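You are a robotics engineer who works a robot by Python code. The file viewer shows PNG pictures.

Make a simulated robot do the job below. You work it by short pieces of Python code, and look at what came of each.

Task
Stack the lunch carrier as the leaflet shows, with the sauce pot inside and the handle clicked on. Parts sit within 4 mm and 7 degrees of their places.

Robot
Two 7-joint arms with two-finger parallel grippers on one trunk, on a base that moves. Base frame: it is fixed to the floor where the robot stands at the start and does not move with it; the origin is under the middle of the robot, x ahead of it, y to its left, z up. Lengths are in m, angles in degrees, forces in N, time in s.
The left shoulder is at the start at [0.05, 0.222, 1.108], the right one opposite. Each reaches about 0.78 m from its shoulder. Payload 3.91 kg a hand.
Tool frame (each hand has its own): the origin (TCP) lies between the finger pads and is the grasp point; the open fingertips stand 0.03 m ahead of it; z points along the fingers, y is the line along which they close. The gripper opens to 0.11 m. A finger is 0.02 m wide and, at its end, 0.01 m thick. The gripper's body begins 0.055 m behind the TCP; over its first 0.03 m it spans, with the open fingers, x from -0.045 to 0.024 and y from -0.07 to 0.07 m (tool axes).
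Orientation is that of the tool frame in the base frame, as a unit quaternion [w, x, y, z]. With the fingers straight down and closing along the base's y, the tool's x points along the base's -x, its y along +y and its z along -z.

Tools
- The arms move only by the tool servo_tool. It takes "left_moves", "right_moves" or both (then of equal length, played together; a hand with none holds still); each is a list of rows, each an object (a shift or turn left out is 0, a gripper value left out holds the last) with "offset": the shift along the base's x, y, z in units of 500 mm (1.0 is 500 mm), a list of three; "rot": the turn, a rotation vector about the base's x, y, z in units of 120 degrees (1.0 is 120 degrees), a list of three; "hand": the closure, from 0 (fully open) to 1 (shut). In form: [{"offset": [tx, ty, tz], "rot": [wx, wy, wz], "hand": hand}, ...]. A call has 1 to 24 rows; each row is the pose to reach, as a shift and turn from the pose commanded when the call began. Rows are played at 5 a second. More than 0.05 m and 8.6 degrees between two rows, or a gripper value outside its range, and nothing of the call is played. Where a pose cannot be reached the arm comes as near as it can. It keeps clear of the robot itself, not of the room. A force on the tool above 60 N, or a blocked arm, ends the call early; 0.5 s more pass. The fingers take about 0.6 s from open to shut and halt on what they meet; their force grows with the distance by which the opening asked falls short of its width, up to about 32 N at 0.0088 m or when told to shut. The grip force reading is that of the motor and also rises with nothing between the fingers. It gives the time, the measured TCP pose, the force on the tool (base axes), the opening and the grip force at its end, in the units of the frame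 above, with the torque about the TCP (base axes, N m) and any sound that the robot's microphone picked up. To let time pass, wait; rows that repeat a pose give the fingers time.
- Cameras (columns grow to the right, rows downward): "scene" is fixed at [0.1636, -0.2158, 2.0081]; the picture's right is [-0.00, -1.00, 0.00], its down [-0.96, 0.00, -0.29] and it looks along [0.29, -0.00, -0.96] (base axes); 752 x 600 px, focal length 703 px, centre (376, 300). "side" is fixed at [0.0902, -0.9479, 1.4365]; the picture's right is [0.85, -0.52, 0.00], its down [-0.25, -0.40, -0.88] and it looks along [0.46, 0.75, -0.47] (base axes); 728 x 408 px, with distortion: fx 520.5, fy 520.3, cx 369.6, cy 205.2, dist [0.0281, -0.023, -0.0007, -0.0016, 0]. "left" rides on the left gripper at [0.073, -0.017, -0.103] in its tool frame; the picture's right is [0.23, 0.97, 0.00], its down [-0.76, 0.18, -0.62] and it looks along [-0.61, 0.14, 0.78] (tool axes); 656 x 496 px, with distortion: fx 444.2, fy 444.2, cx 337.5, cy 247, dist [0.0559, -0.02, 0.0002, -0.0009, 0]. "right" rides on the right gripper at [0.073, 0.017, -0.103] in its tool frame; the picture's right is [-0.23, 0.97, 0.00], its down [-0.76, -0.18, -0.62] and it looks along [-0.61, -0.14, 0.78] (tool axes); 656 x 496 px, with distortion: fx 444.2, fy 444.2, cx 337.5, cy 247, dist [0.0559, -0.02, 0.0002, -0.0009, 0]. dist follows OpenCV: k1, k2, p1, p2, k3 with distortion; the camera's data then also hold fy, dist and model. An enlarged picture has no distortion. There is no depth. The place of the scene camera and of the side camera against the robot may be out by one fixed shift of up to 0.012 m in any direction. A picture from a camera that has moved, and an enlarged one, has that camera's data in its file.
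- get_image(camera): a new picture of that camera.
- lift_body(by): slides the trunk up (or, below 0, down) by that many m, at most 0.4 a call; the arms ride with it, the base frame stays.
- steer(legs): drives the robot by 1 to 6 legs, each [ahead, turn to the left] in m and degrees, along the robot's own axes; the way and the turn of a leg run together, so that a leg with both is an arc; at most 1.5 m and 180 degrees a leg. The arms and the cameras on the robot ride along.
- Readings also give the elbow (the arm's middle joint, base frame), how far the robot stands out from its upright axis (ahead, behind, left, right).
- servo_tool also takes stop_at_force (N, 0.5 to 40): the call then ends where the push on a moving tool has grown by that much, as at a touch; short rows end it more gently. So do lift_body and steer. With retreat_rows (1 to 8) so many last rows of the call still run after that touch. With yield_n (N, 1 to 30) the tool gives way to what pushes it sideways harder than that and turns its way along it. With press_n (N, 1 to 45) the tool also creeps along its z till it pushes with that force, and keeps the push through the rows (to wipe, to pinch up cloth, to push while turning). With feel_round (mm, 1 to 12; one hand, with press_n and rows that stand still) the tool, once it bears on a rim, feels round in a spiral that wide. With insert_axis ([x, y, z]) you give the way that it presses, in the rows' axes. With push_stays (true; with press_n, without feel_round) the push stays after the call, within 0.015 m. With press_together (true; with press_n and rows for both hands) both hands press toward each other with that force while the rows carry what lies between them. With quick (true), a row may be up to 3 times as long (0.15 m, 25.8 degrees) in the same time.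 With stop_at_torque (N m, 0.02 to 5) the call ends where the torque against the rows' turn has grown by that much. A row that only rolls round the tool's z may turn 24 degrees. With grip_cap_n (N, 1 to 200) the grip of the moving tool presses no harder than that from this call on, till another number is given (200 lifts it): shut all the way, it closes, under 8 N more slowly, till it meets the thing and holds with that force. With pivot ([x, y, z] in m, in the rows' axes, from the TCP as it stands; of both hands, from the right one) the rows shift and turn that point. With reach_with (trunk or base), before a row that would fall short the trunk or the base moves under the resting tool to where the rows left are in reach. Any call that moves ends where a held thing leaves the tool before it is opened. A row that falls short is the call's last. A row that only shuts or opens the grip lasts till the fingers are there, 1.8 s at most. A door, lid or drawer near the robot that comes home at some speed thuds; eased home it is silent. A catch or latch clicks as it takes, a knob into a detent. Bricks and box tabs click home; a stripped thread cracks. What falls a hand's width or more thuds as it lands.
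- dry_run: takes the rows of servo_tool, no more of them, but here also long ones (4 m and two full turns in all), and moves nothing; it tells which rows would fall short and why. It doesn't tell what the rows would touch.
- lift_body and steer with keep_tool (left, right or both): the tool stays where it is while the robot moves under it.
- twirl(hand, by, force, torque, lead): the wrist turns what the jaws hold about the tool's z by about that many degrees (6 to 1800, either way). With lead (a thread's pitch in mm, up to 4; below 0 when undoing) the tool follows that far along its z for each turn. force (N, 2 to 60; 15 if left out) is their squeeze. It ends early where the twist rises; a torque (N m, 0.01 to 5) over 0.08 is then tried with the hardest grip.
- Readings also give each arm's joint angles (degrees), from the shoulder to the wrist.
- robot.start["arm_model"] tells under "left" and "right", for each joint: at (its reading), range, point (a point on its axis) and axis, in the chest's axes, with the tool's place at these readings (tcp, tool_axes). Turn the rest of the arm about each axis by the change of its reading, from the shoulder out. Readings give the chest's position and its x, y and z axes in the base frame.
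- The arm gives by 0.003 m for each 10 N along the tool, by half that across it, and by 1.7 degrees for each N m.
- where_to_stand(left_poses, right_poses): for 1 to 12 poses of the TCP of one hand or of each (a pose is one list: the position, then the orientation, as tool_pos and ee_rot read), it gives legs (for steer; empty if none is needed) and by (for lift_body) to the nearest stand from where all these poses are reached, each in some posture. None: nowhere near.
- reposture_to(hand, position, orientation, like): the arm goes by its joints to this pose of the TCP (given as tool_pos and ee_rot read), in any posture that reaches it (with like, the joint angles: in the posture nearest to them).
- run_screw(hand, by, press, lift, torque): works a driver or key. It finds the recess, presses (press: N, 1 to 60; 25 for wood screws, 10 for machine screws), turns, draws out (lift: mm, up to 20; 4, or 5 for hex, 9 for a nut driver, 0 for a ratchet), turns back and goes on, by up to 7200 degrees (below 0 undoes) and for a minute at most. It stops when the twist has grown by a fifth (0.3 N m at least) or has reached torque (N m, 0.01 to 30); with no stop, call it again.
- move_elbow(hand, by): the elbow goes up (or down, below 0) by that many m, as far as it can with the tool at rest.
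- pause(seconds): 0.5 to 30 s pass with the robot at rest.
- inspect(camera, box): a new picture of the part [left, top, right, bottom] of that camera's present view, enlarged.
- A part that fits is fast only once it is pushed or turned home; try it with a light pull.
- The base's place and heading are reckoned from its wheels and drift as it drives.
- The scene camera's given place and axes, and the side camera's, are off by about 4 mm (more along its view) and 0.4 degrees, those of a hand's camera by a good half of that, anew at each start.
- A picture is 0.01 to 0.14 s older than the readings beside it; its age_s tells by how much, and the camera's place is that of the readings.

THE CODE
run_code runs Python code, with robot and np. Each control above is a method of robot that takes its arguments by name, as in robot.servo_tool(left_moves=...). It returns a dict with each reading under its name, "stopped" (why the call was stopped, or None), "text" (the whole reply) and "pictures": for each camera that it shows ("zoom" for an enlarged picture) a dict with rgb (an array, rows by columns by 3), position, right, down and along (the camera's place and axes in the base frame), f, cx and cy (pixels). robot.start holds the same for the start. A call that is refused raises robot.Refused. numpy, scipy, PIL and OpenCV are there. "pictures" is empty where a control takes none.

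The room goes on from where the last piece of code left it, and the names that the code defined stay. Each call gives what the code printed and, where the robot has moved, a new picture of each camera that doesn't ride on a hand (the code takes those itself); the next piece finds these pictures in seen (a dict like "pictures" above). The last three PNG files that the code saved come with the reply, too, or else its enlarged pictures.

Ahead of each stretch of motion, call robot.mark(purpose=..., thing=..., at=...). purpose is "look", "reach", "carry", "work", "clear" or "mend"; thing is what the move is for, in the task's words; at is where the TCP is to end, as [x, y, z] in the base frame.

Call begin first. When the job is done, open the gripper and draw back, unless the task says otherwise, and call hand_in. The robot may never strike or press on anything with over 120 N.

Request:
begin()

```text
The code runs in /workdir/runs/start0.
time: 0.0
left_tool_pos: [0.3392, -0.0363, 1.2765]
left_ee_rot: [0.0, 0.0, 1.0, -0.001]
left_ft_force: [0.7, 0.4, -0.1]
left_torque: [0.05, -0.01, 0.02]
left_width: 0.11
left_grasp_force: 0.1
left_joint angles: [138.3, 0.0, -85.1, 59.7, 132.9, -115.2, 71.9]
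left_elbow: [0.2475, 0.2022, 1.3304]
right_tool_pos: [0.2659, -0.3823, 1.2097]
right_ee_rot: [0.0, 0.0, 1.0, 0.0]
right_ft_force: [-0.6, 0.5, 0.1]
right_torque: [0.02, 0.01, -0.01]
right_width: 0.1101
right_grasp_force: 0.1
right_joint angles: [18.0, 126.8, 13.9, 102.7, 134.8, -110.2, 19.7]
right_elbow: [0.0134, -0.4571, 1.2853]
trunk travel left (down, up): [-0.35, 0.132]
robot x, y, heading: [-0.0006, -0.0009, -0.4]
stands out: [0.385, 0.293, 0.293, 0.529]
chest position: [-0.0009, 0.0003, 1.1077]
chest axes: [[1.0, 0.0, 0.0], [0.0, 1.0, 0.0], [0.0, 0.0, 1.0]]
at 0 s; pictures: scene, side
```

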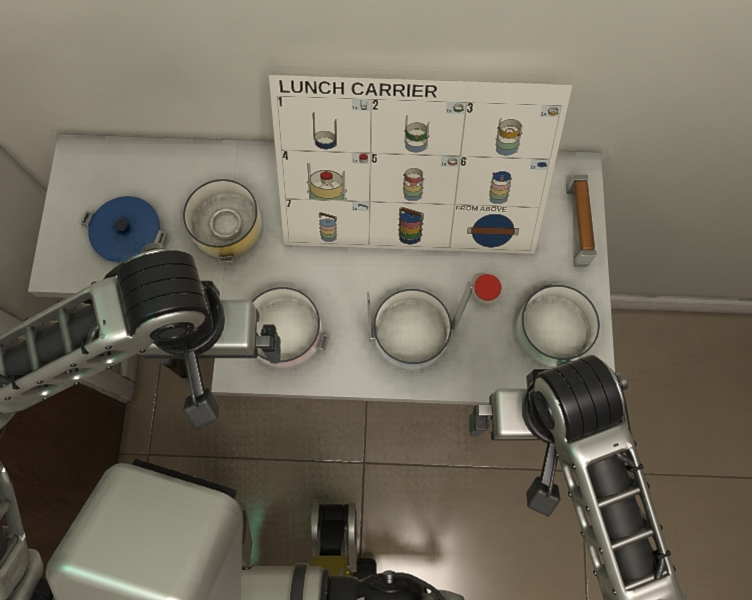

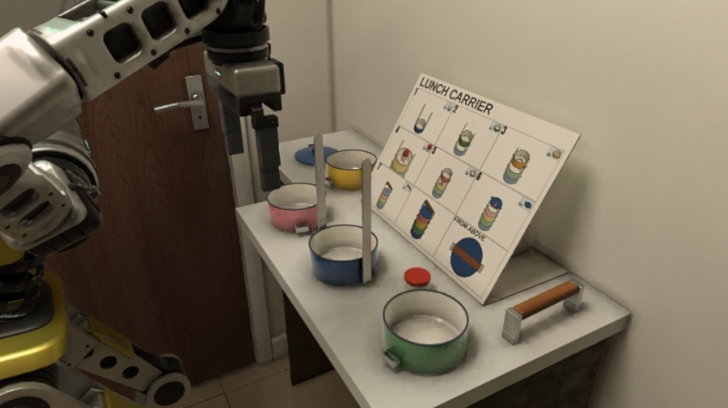

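```python
from PIL import Image
import cv2
def Z(cam,box,name):
    r=robot.inspect(camera=cam,box=box)
    p=r['pictures']['zoom']
    Image.fromarray(p['rgb']).save(name+'.png')
    return p
p=Z('scene',[265,70,575,260],'a')
print(p['rgb'].shape,{k:v for k,v in p.items() if k!='rgb'})
p=Z('scene',[275,92,425,205],'b')
p=Z('scene',[420,92,570,205],'c')
print(robot.start.keys())
print({k:{kk:vv for kk,vv in v.items() if kk!='rgb'} for k,v in robot.start['pictures'].items()})
print(robot.start['arm_model'])
```

```text
(600, 752, 3) {'position': array([ 0.1636, -0.2158,  2.0081]), 'right': array([-0.0047, -1.    ,  0.    ]), 'down': array([-0.9556,  0.0045, -0.2945]), 'along': array([ 0.2945, -0.0014, -0.9556]), 'f': 1704.6, 'cx': 269.3, 'cy': 627.5, 'age_s': 0.026}
dict_keys(['stopped', 'text', 'time', 'left_tool_pos', 'left_ee_rot', 'left_ft_force', 'left_torque', 'left_width', 'left_grasp_force', 'left_joint angles', 'left_elbow', 'right_tool_pos', 'right_ee_rot', 'right_ft_force', 'right_torque', 'right_width', 'right_grasp_force', 'right_joint angles', 'right_elbow', 'trunk travel left (down, up)', 'robot x, y, heading', 'stands out', 'chest position', 'chest axes', 'pictures', 'arm_model'])
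{'scene': {'position': array([ 0.1636, -0.2158,  2.0081]), 'right': array([-0.0047, -1.    ,  0.    ]), 'down': array([-0.9556,  0.0045, -0.2945]), 'along': array([ 0.2945, -0.0014, -0.9556]), 'f': 702.7, 'cx': 376.0, 'cy': 300.0, 'age_s': 0.026}, 'right': {'position': array([ 0.1939, -0.3641,  1.3134]), 'right': array([2.277e-01, 9.737e-01, 6.000e-04]), 'down': array([ 0.7616, -0.1784,  0.6231]), 'along': array([ 0.6069, -0.1414, -0.7821]), 'f': 444.2, 'cx': 337.5, 'cy': 247.0, 'fy': 444.2, 'dist': array([ 0.0559, -0.02  ,  0.0002, -0.0009,  0.    ]), 'model': 'radial', 'age_s': 0.037}, 'left': {'position': array([ 0.2669, -0.053 ,  1.3782]), 'right': array([-2.278e-01,  9.737e-01, -7.000e-04]), 'down': array([0.7614, 0.1786, 0.6231]), 'along': array([ 0.6068,  0.1414, -0.7821]), 'f': 444.2, 'cx': 337.5, 'cy': 247.0, 'fy': 444.2, 'dist': array([ 0.0559, -0.02  ,  0.0002, -0.0009,  0.    ]), 'model': 'radial', 'age_s': 0.026}, 'side': {'position': array([ 0.0902, -0.9479,  1.4365]), 'right': array([ 0.854 , -0.5203,  0.    ]), 'down': array([-0.2459, -0.4036, -0.8813]), 'along': array([ 0.4585,  0.7526, -0.4726]), 'f': 520.5, 'cx': 369.6, 'cy': 205.2, 'fy': 520.3, 'dist': array([ 0.0281, -0.023 , -0.0007, -0.0016,  0.    ]), 'model': 'radial', 'age_s': 0.037}}
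{'left': {'at': [138.31, -0.03, -85.12, 59.69, 132.92, -115.17, 71.95], 'range': [[-66.0, 170.0], [-23.0, 147.0], [-147.0, 147.0], [2.0, 144.0], [-164.0, 164.0], [-115.0, 115.0], [-172.0, 172.0]], 'point': [[0.05, 0.1578, 0.0], [0.05, 0.2222, 0.0], [0.1094, 0.2222, 0.0667], [0.2467, 0.2022, 0.2233], [0.2847, 0.1329, 0.2749], [0.3396, -0.0356, 0.3582], [0.3396, -0.0356, 0.3032]], 'axis': [[0.0, -1.0, 0.0], [-0.7467, 0.0, 0.6652], [-0.6652, 0.0005, -0.7467], [0.744, -0.085, -0.6628], [-0.2806, 0.8604, -0.4253], [-0.9507, -0.31, 0.0001], [0.0001, 0.0001, 1.0]], 'slides': [False, False, False, False, False, False, False], 'tcp': [0.3396, -0.0356, 0.1682], 'tool_axes': [[-1.0, -0.0001, 0.0001], [-0.0001, 1.0, -0.0001], [-0.0001, -0.0001, -1.0]]}, 'right': {'at': [17.97, 126.78, 13.92, 102.71, 134.84, -110.21, 19.72], 'range': [[-66.0, 170.0], [-23.0, 147.0], [-147.0, 147.0], [2.0, 144.0], [-164.0, 164.0], [-115.0, 115.0], [-172.0, 172.0]], 'point': [[0.05, -0.1578, 0.0], [0.05, -0.2222, 0.0], [0.0335, -0.2937, 0.0509], [0.0123, -0.4577, 0.1792], [0.0939, -0.4435, 0.2242], [0.2669, -0.3815, 0.2919], [0.2669, -0.3815, 0.2369]], 'axis': [[0.0, -1.0, 0.0], [-0.9512, 0.0, -0.3085], [-0.1847, -0.8009, 0.5696], [-0.4686, 0.5812, 0.6653], [0.8833, 0.3167, 0.3456], [0.3374, -0.9414, 0.0001], [0.0002, -0.0001, -1.0]], 'slides': [False, False, False, False, False, False, False], 'tcp': [0.267, -0.3815, 0.1019], 'tool_axes': [[-1.0, 0.0001, -0.0002], [0.0001, 1.0, -0.0001], [0.0002, -0.0001, -1.0]]}}
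at 0 s; pictures: a.png, b.png, c.png
```

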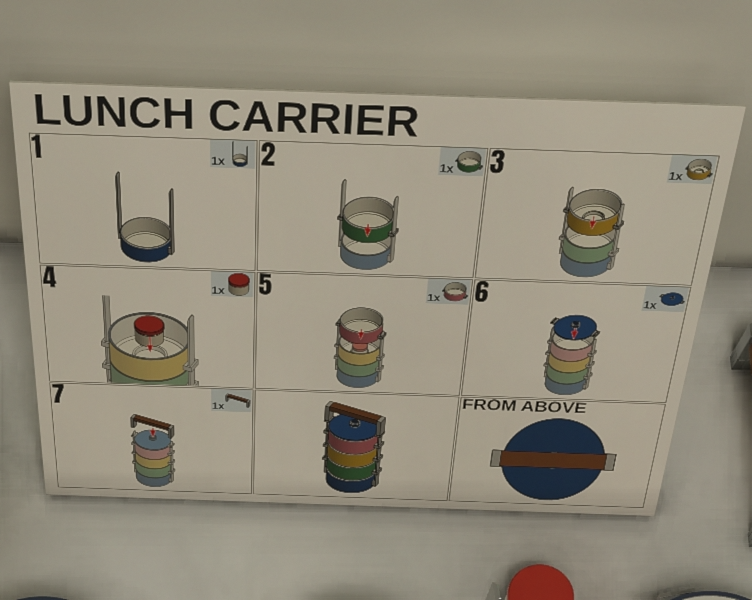

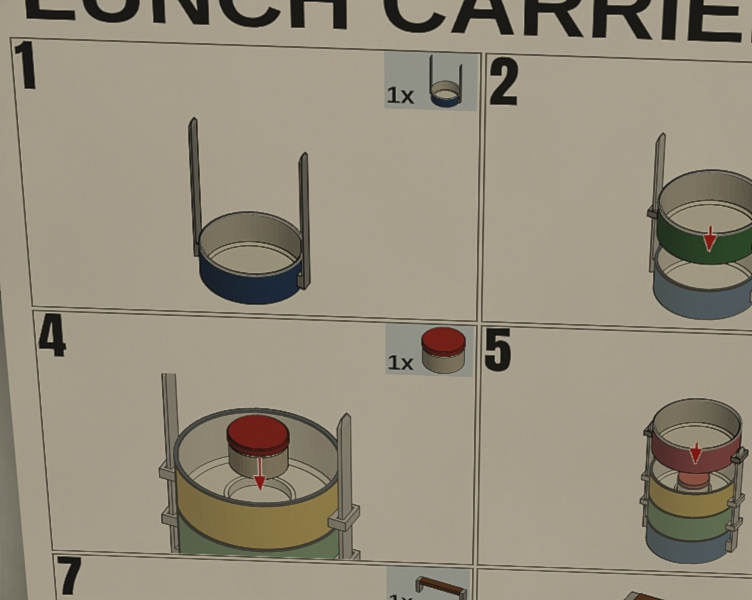

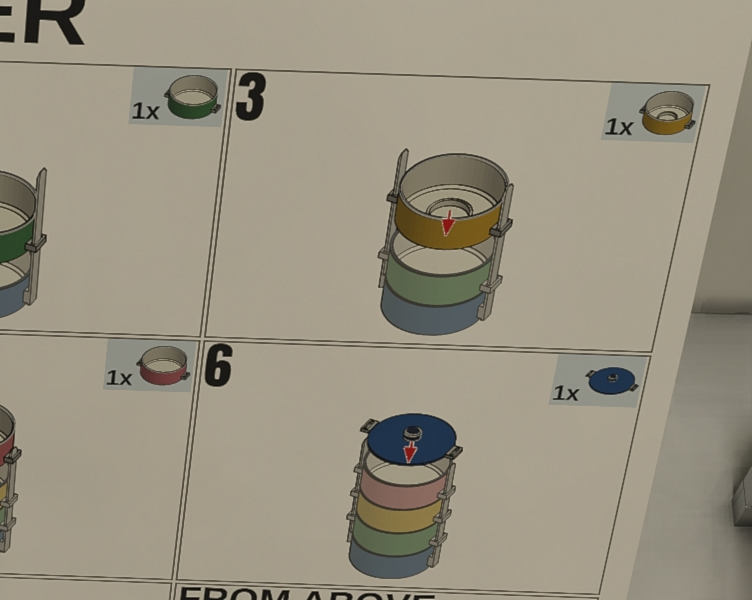

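```python
p=Z('scene',[285,195,365,255],'a')
p=Z('scene',[370,195,450,255],'b')
p=Z('scene',[445,195,545,260],'c')
```

```text
at 0 s; pictures: a.png, b.png, c.png
```

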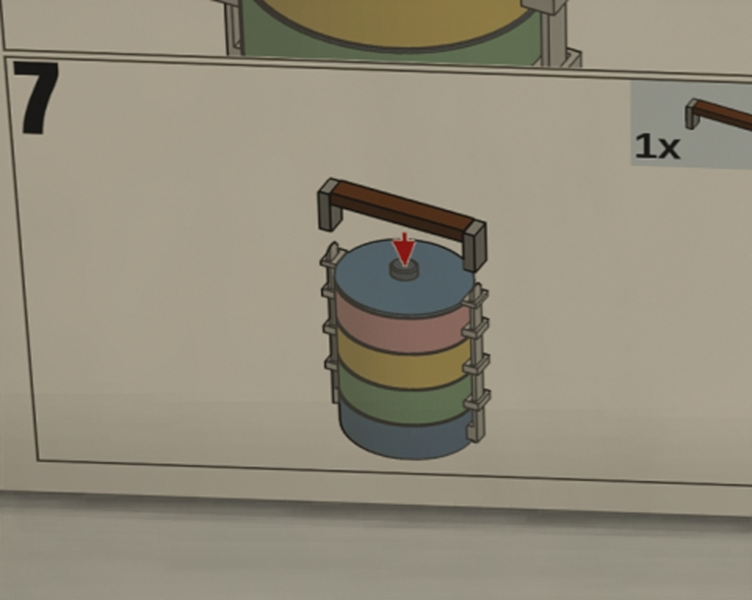

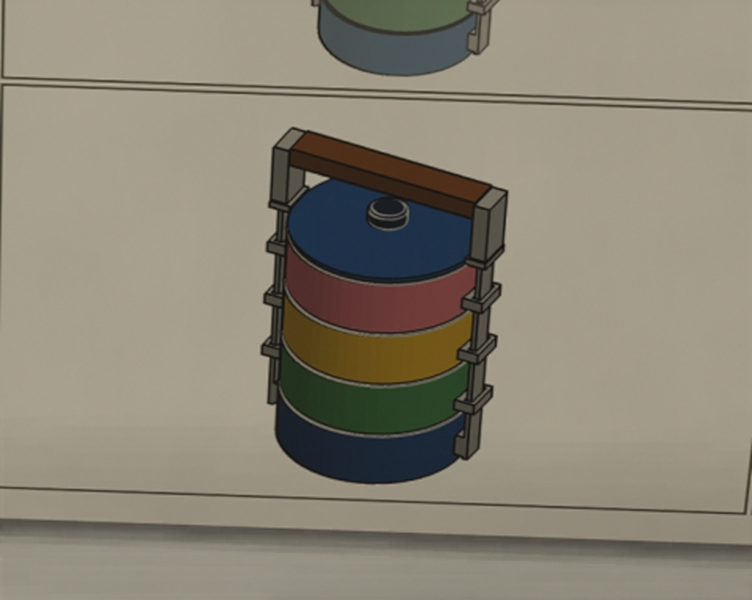

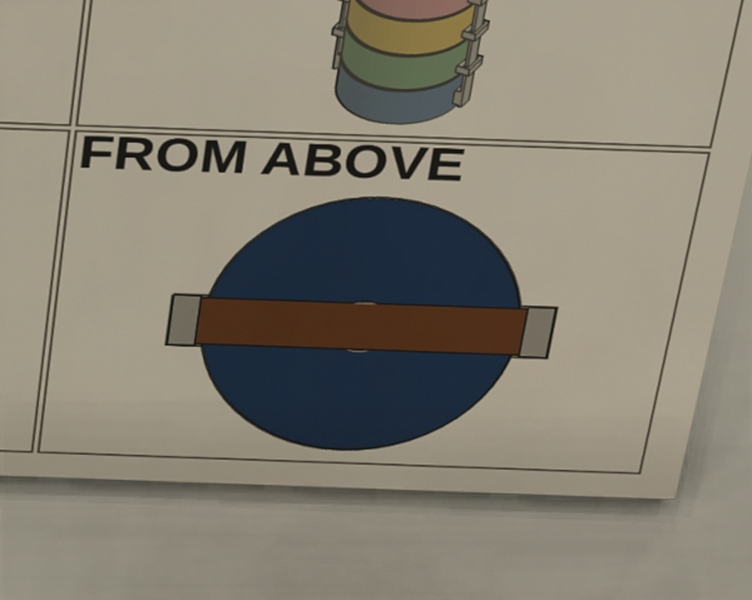

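```python
zs={}
zs['blue']=Z('scene',[355,265,505,385],'a')
zs['green']=Z('scene',[495,265,645,385],'b')
zs['handle']=Z('scene',[520,160,660,272],'c')
```

```text
at 0 s; pictures: a.png, b.png, c.png
```

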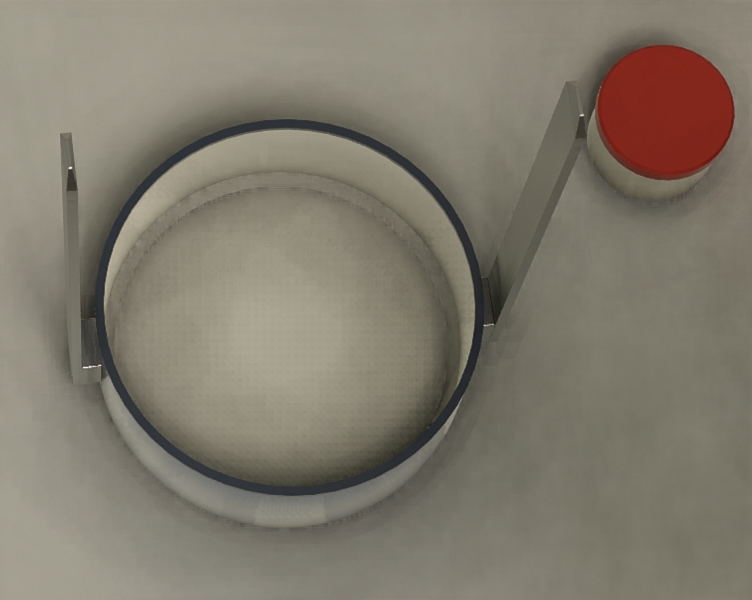

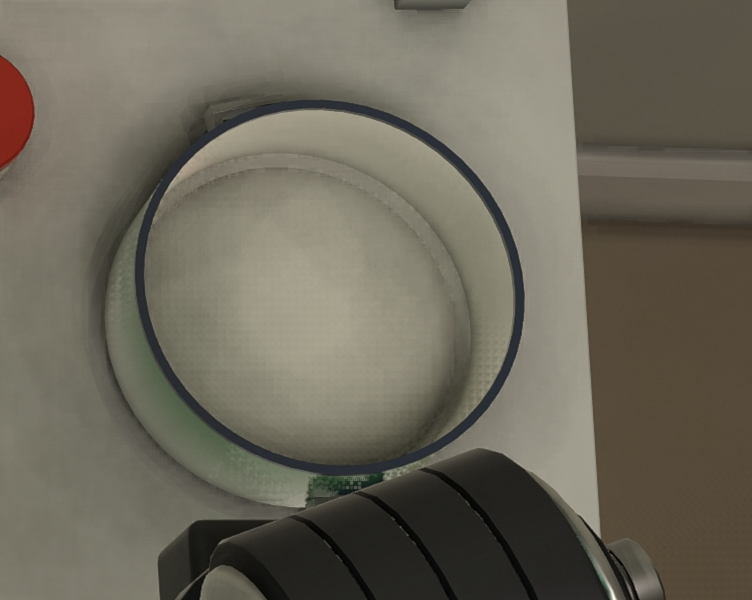

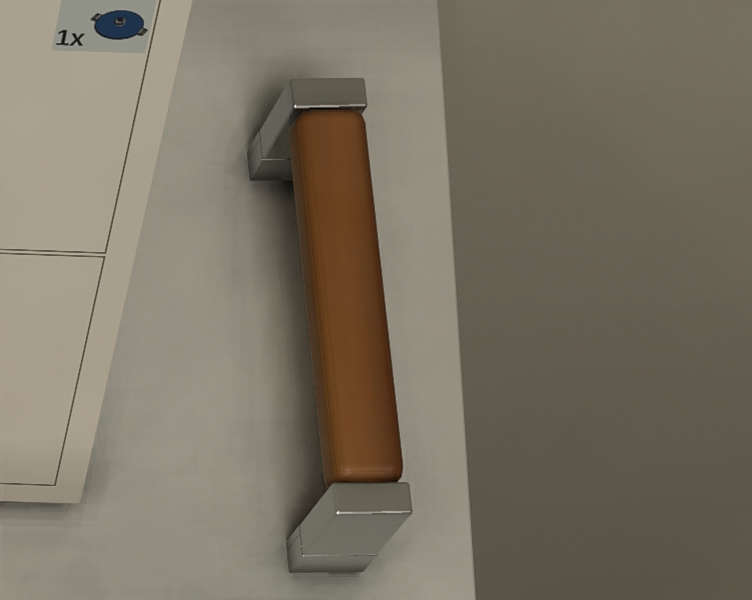

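```python
zs['lid']=Z('scene',[65,175,190,275],'a')
zs['yellow']=Z('scene',[160,168,285,268],'b')
zs['pink']=Z('scene',[225,275,350,375],'c')
```

```text
at 0 s; pictures: a.png, b.png, c.png
```

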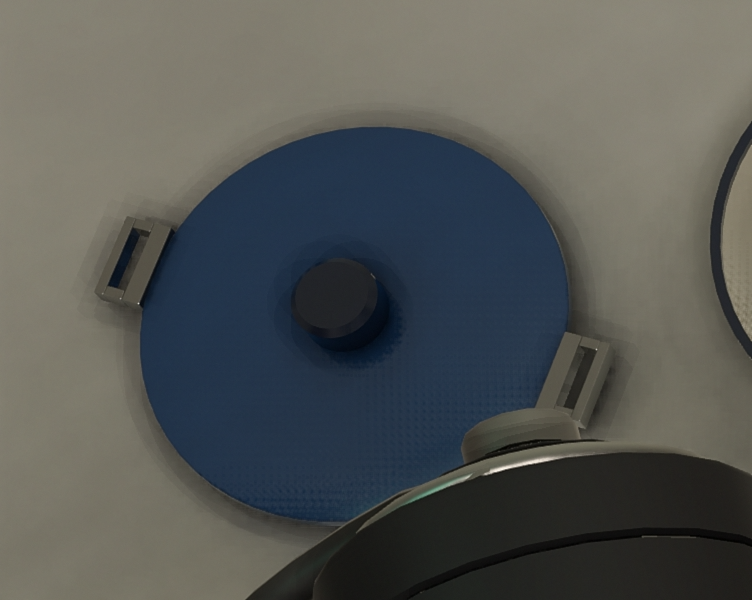

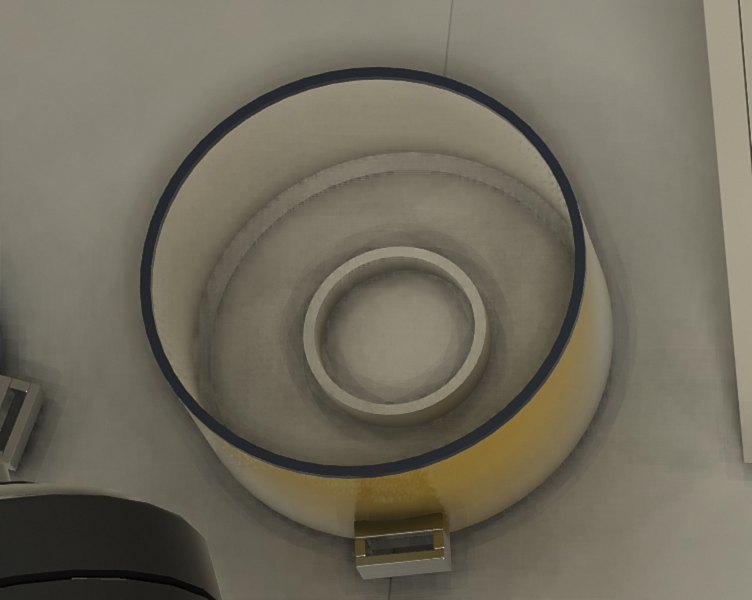

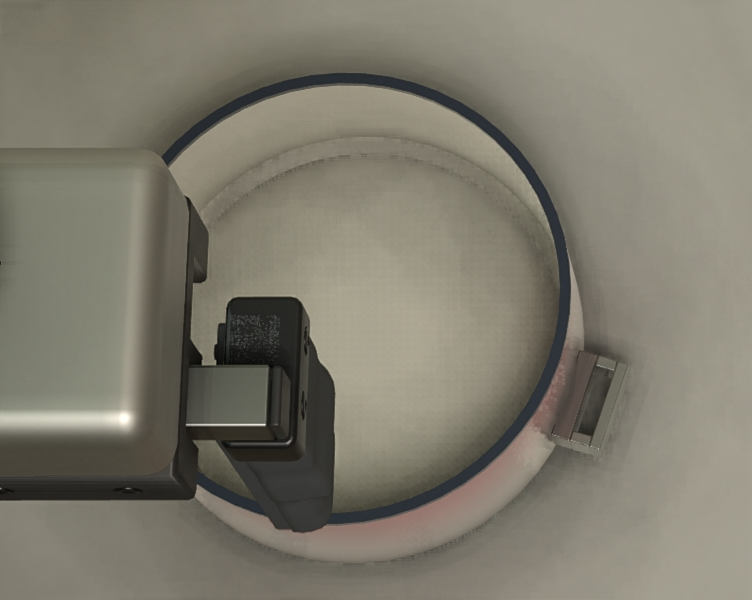

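```python
ss={}
ss['blue']=Z('side',[250,120,450,300],'a')
ss['green']=Z('side',[360,255,600,390],'b')
ss['far']=Z('side',[255,125,395,245],'c')
```

```text
at 0 s; pictures: a.png, b.png, c.png
```

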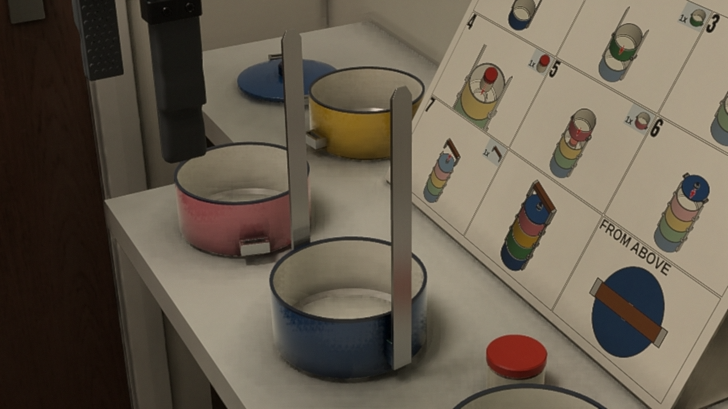

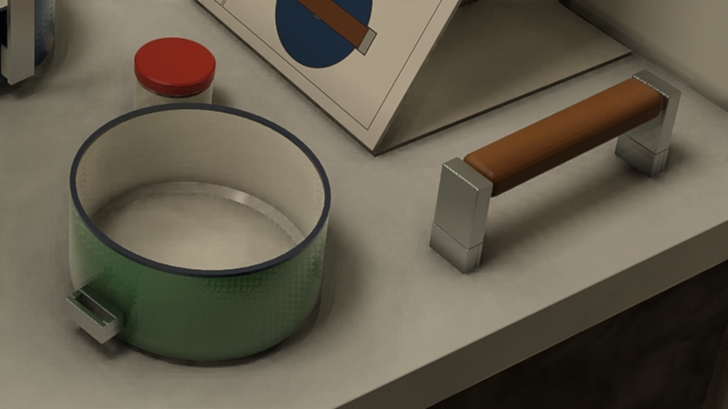

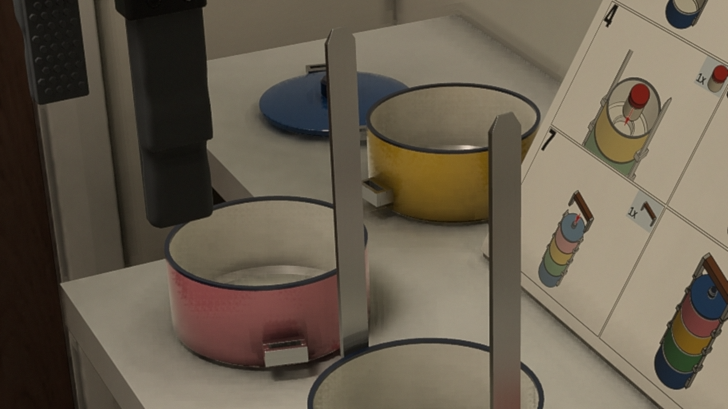

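```python
def G(cam,name=None):
    p=robot.get_image(camera=cam)['pictures'][cam]
    if name: Image.fromarray(p['rgb']).save(name+'.png')
    return p
L0=G('left','a');R0=G('right','b')
def ray(p,u,v):
    x=(u-p['cx'])/p['f']; y=(v-p['cy'])/p.get('fy',p['f'])
    if p.get('dist') is not None:
        K=np.array([[p['f'],0,p['cx']],[0,p.get('fy',p['f']),p['cy']],[0,0,1]])
        x,y=cv2.undistortPoints(np.array([[[u,v]]],float),K,np.array(p['dist'],float))[0,0]
    d=x*np.array(p['right'])+y*np.array(p['down'])+np.array(p['along'])
    return np.array(p['position'],float),d/np.linalg.norm(d)
def onz(p,u,v,z):
    o,d=ray(p,u,v); return o+d*(z-o[2])/d[2]
def proj(p,X):
    X=np.atleast_2d(X)-p['position']
    c=np.stack([X@p['right'],X@p['down'],X@p['along']],1)
    x=c[:,0]/c[:,2];y=c[:,1]/c[:,2]
    if p.get('dist') is not None:
        k1,k2,p1,p2,k3=p['dist'];r2=x*x+y*y
        s=1+k1*r2+k2*r2**2+k3*r2**3
        x,y=x*s+2*p1*x*y+p2*(r2+2*x*x),y*s+p1*(r2+2*y*y)+2*p2*x*y
    return np.stack([p['f']*x+p['cx'],p.get('fy',p['f'])*y+p['cy']],1)
def tri(*obs):
    A=np.zeros((3,3));b=np.zeros(3);rs=[]
    for p,u,v in obs:
        o,d=ray(p,u,v);M=np.eye(3)-np.outer(d,d);A+=M;b+=M@o;rs.append((o,M))
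    X=np.linalg.solve(A,b)
    return X,[round(float(np.linalg.norm(M@(X-o))),4) for o,M in rs]
np.set_printoptions(precision=4,suppress=True)
print('tip L',tri((zs['blue'],67,150),(ss['far'],339,30)))
print('tip R',tri((zs['blue'],577,98),(ss['far'],505,114)))
print('pot top',tri((zs['blue'],666,106),(ss['green'],175,61)))
print('handle near top',tri((zs['handle'],373,498),(ss['green'],468,173)))
print('handle far top',tri((zs['handle'],329,92),(ss['green'],657,82)))
print('green rim ctr',tri((zs['green'],330,287),(ss['green'],200,186)))
print('blue rim ctr',tri((zs['blue'],290,307),(ss['blue'],349,277)))
print('yellow rim ctr',tri((zs['yellow'],363,272),(ss['far'],453,118)))
print('pink rim ctr',tri((zs['pink'],345,298),(ss['far'],266,242)))
```

```text
tip L (array([ 0.4406, -0.2071,  1.1333]), [0.0005, 0.0005])
tip R (array([ 0.454 , -0.3408,  1.1346]), [0.0007, 0.0007])
pot top (array([ 0.5164, -0.3974,  0.9365]), [0.0002, 0.0002])
handle near top (array([ 0.566 , -0.56  ,  0.9541]), [0.0003, 0.0003])
handle far top (array([ 0.6998, -0.5586,  0.9543]), [0.0002, 0.0002])
green rim ctr (array([ 0.451 , -0.5042,  0.9564]), [0.001, 0.001])
blue rim ctr (array([ 0.4463, -0.2746,  0.9561]), [0.0015, 0.0015])
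yellow rim ctr (array([0.6385, 0.0359, 0.9537]), [0.0007, 0.0007])
pink rim ctr (array([ 0.4496, -0.0721,  0.9557]), [0.001, 0.001])
at 0 s; pictures: a.png, b.png
```

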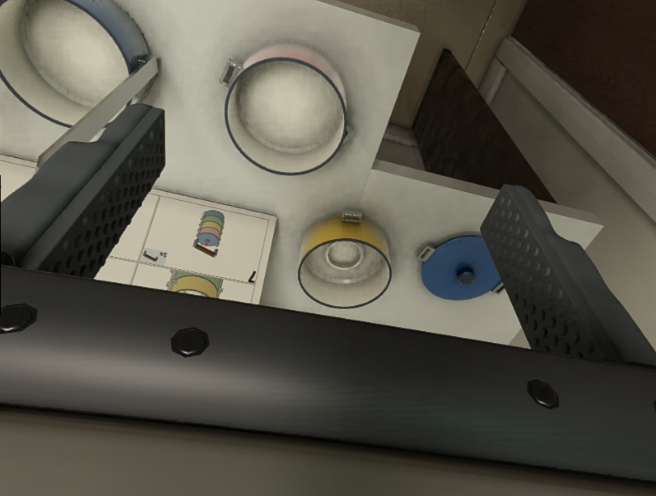

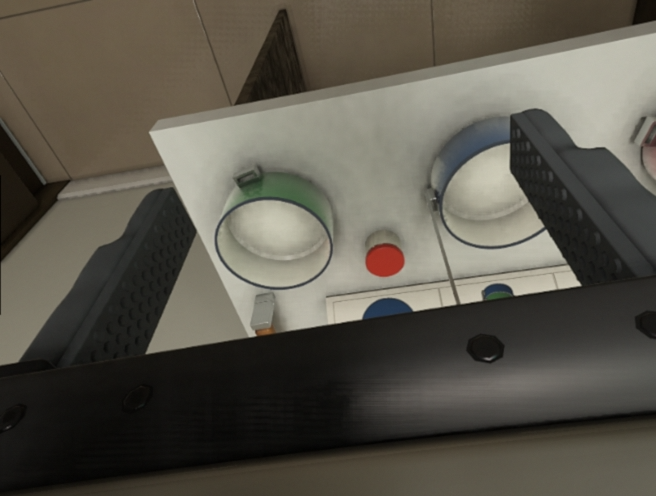

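```python
rs={};ls={}
rs['green']=Z('right',[195,150,355,300],'a')
rs['blue']=Z('right',[400,100,600,270],'b')
ls['pink']=Z('left',[200,30,370,190],'c')
```

```text
at 0 s; pictures: a.png, b.png, c.png
```

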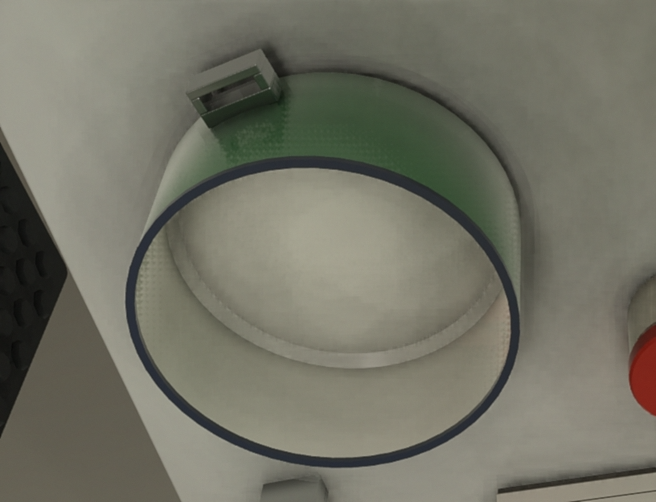

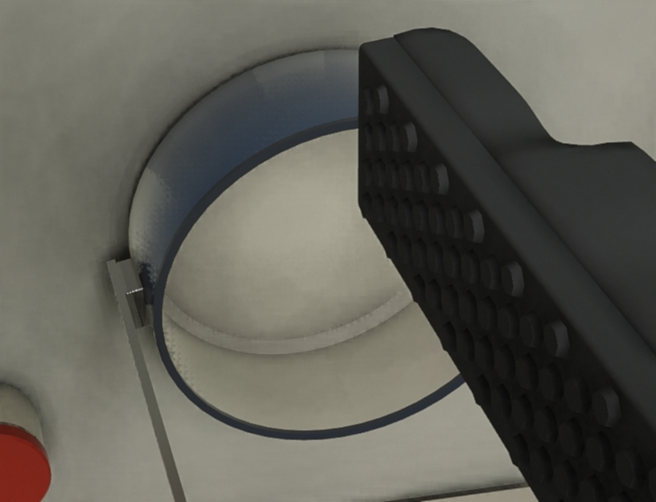

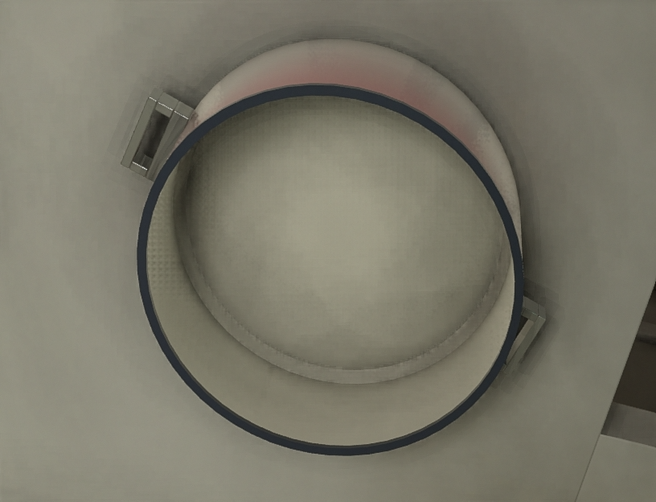

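```python
ls['yellow']=Z('left',[280,195,410,320],'a')
ls['lid']=Z('left',[400,210,530,320],'b')
ls['blue']=Z('left',[0,0,210,180],'c')
```

```text
at 0 s; pictures: a.png, b.png, c.png
```

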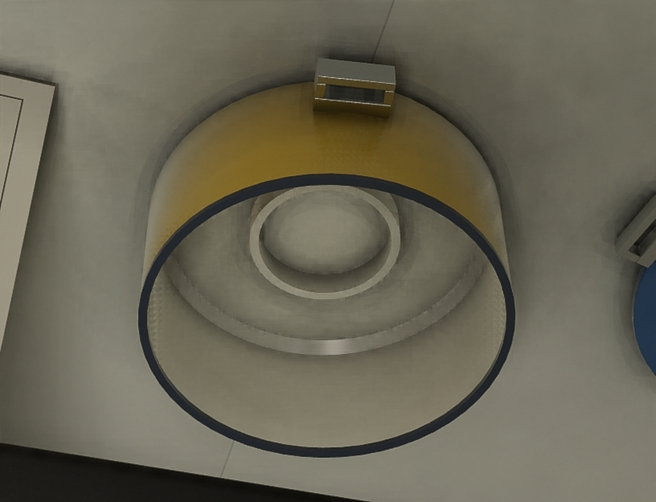

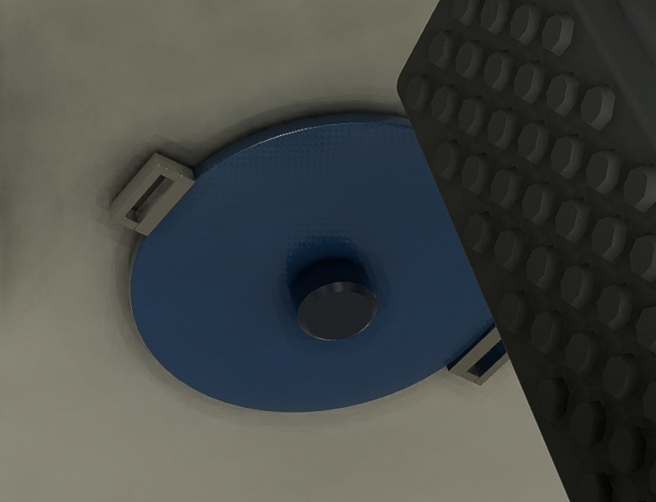

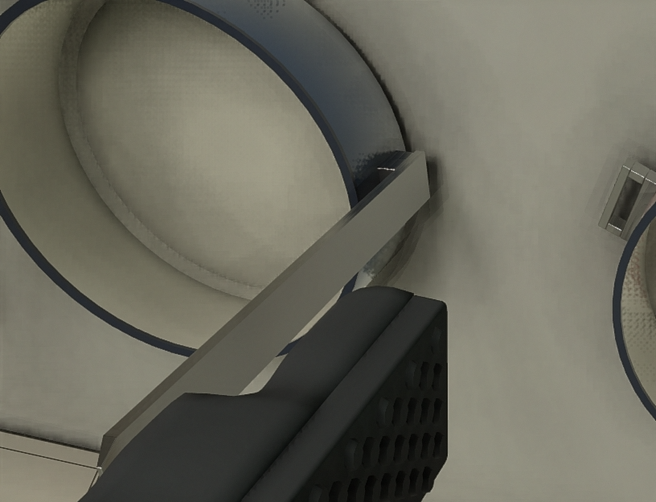

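```python
from scipy.ndimage import map_coordinates
from scipy.optimize import least_squares
def samp(p,uv):
    im=p['rgb'].astype(float)
    return np.stack([map_coordinates(im[...,c],[uv[:,1],uv[:,0]],order=1,mode='constant',cval=np.nan) for c in range(3)],1)
def rimpts(p,c,r=0.059,w=0.008,n=120,Rm=np.eye(3),dbg=False):
    out=[]
    for a in np.linspace(0,2*np.pi,n,endpoint=False):
        rr=np.linspace(r-w,r+w,161)
        e=Rm@np.array([np.cos(a),np.sin(a),0])
        X=np.array(c)+rr[:,None]*e
        uv=proj(p,X); s=samp(p,uv)
        if np.isnan(s).any(): continue
        g=s.mean(1)
        m=(g<68)&(s[:,2]>s[:,0]+4)&(s[:,2]<s[:,0]+32)&(s[:,2]>s[:,1]+2)
        idx=np.where(m)[0]
        if len(idx)<8: continue
        segs=np.split(idx,np.where(np.diff(idx)>2)[0]+1)
        sg=max(segs,key=len)
        wd=(sg[-1]-sg[0])*(2*w/160)
        if wd<0.0012 or wd>0.0052 or sg[0]==0 or sg[-1]==160: continue
        out.append((uv[sg[0]]+uv[sg[-1]])/2)
    return np.array(out)
def fitc_z(p,pts,z):
    P=np.array([onz(p,u,v,z) for u,v in pts])[:,:2]
    f=lambda q:np.linalg.norm(P-q[:2],axis=1)-q[2]
    s=least_squares(f,[*P.mean(0),0.059],loss='soft_l1',f_scale=0.0003)
    return s.x,np.median(abs(f(s.x))),len(P)
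C={'green':[0.451,-0.5042,0.956],'blue':[0.4463,-0.2746,0.956],'yellow':[0.6385,0.0359,0.955],'pink':[0.4496,-0.0721,0.956]}
views={'green':[('scene',zs['green']),('side',ss['green']),('right',rs['green'])],
'blue':[('scene',zs['blue']),('side',ss['blue']),('right',rs['blue']),('left',ls['blue'])],
'yellow':[('scene',zs['yellow']),('side',ss['far']),('left',ls['yellow'])],
'pink':[('scene',zs['pink']),('side',ss['far']),('left',ls['pink'])]}
RP={}
for k in views:
    for n,p in views[k]:
        c=list(C[k])
        try:
            for it,w in enumerate([0.016,0.007,0.006]):
                pts=rimpts(p,c,w=w) if w<0.01 else rimpts(p,c,w=w)
                q,e,m=fitc_z(p,pts,0.955); c=[q[0],q[1],0.955]
            RP[k,n]=(p,pts)
            print(k,n,q,round(e,5),m)
        except Exception as ex: print(k,n,'fail',ex)
```

```text
green scene [ 0.4514 -0.5039  0.0589] 6e-05 120
green side [ 0.454  -0.5014  0.0584] 0.00012 29
green right [ 0.4574 -0.4926  0.0589] 7e-05 120
blue scene [ 0.4461 -0.2739  0.059 ] 5e-05 118
blue side [ 0.4503 -0.2745  0.0626] 0.00015 8
blue right [ 0.4513 -0.2626  0.059 ] 6e-05 55
blue left [ 0.4488 -0.2658  0.0589] 0.0001 37
yellow scene [0.6383 0.0359 0.059 ] 5e-05 119
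yellow side fail too many indices for array: array is 1-dimensional, but 2 were indexed
yellow left [0.6396 0.0432 0.0587] 7e-05 117
pink scene [ 0.4498 -0.0697  0.059 ] 3e-05 83
pink side fail too many indices for array: array is 1-dimensional, but 2 were indexed
pink left [ 0.4523 -0.0621  0.0587] 6e-05 118
at 0 s; pictures: none, as the robot has not moved
```

```python
S0=G('scene');D0=G('side')
print('leaflet BL',tri((S0,283,244),(D0,356,171)))
print('leaflet BR',tri((S0,535,253),(D0,484,305)))
print('leaflet TL',tri((S0,269,75),(D0,421,73)))
print('leaflet TR',tri((S0,572,85),(D0,580,134)))
for n,(u,v) in dict(nearL=(212,392),nearR=(614,404),farR=(601,153),farL=(57,133),extnearL=(29,292)).items():
    print(n,onz(S0,u,v,0.90))
print('table corner',tri((S0,212,392),(D0,236,208)), tri((S0,601,153),(D0,631,314)))
Z('side',[0,130,330,408],'a')
Z('scene',[30,400,500,600],'b')
Z('side',[170,0,340,200],'c');
```

```text
leaflet BL (array([ 0.5811, -0.0737,  0.9783]), [0.0073, 0.0073])
leaflet BR (array([ 0.5846, -0.4843,  0.9064]), [0.0004, 0.0004])
leaflet TL (array([ 0.7522, -0.0693,  1.1642]), [0.0004, 0.0004])
leaflet TR (array([ 0.7325, -0.4894,  1.1663]), [0.0006, 0.0006])
nearL [0.3536 0.0434 0.9   ]
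nearR [ 0.3316 -0.5922  0.9   ]
farR [ 0.7745 -0.6156  0.9   ]
farL [0.8189 0.3491 0.9   ]
extnearL [0.5217 0.3571 0.9   ]
table corner (array([0.3555, 0.0428, 0.9012]), [0.0021, 0.0021]) (array([ 0.7733, -0.6147,  0.9005]), [0.001, 0.001])
at 0 s; pictures: a.png, b.png, c.png
```

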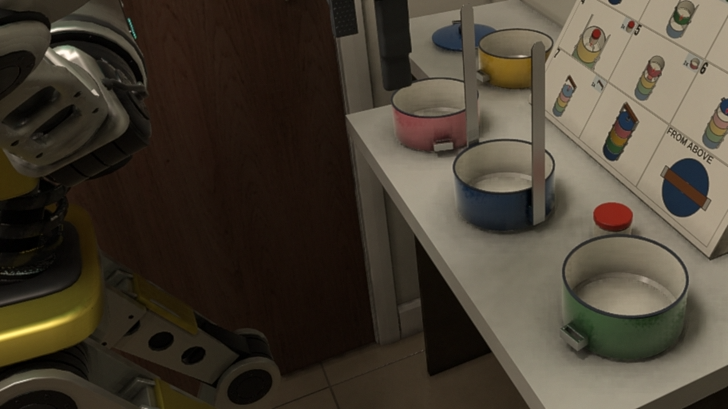

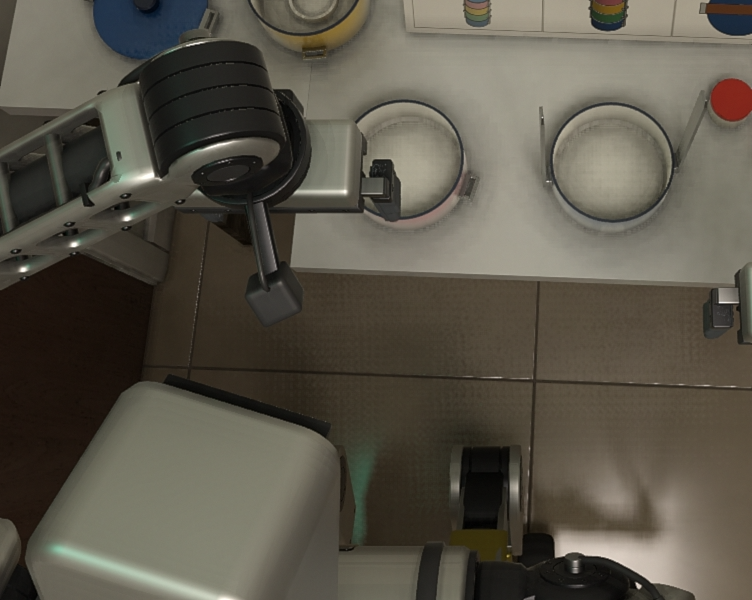

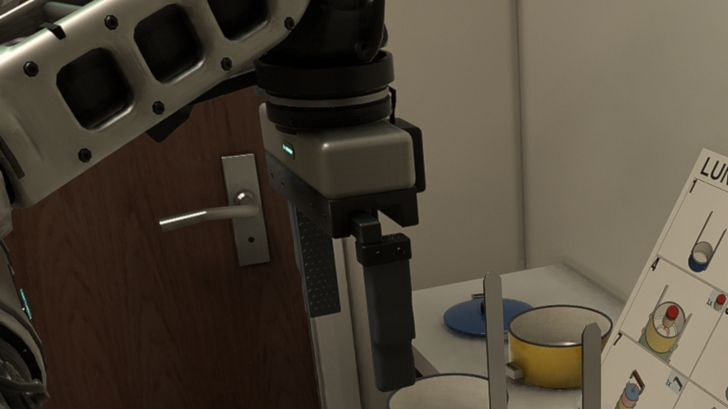

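```python
from scipy.spatial.transform import Rotation as Ro
print('left panel foot',onz(D0,291,385,0.0),onz(L0,446,48,0.0),' right panel foot',onz(R0,283,10,0.0))
print('knee',tri((S0,333,505),(D0,193,383)))
R_DOWN=np.diag([-1.,1,-1])
def Rz(a): return Ro.from_euler('z',a,degrees=True).as_matrix()
def Rpsi(psi): return Rz(psi)@R_DOWN
def quat(R):
    q=Ro.from_matrix(R).as_quat(); return [float(q[3]),float(q[0]),float(q[1]),float(q[2])]
def Rq(q): return Ro.from_quat([q[1],q[2],q[3],q[0]]).as_matrix()
AM=robot.start['arm_model']
def fk(h,q):
    m=AM[h];R=np.eye(3);t=np.zeros(3);pts=[]
    for i in range(7):
        a=np.array(m['axis'][i]);a=a/np.linalg.norm(a);p=np.array(m['point'][i])
        pts.append(R@p+t)
        Ri=Ro.from_rotvec(a*np.radians(q[i]-m['at'][i])).as_matrix()
        t=t+R@(p-Ri@p);R=R@Ri
    return R@np.array(m['tcp'])+t,R@np.array(m['tool_axes']).T,pts
def pose(p,psi): return [float(x) for x in p]+quat(Rpsi(psi))
LP=[pose((0.40,-0.04,0.945),-110),pose((0.635,0.103,0.945),5),pose((0.63,0.21,0.935),-20),pose((0.39,-0.271,1.19),-84.3),pose((0.508,-0.259,1.19),-84.3),pose((0.449,-0.265,1.19),5.7),pose((0.508,-0.259,1.04),-84.3)]
RPo=[pose((0.437,-0.438,0.945),18),pose((0.39,-0.271,1.19),95.7),pose((0.39,-0.271,0.995),95.7),pose((0.519,-0.388,0.945),70),pose((0.636,-0.55,0.955),0),pose((0.449,-0.265,1.2),95.7),pose((0.449,-0.265,1.05),70)]
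r=robot.where_to_stand(left_poses=LP,right_poses=RPo);print(r['text'])
```

```text
left panel foot [ 0.5445  0.3324 -0.    ] [0.5467 0.3345 0.    ]  right panel foot [ 0.4056 -0.5594  0.    ]
knee (array([ 0.1822, -0.1355,  0.6429]), [0.0024, 0.0024])
legs: None
by: None
at 0 s; pictures: scene, side
```

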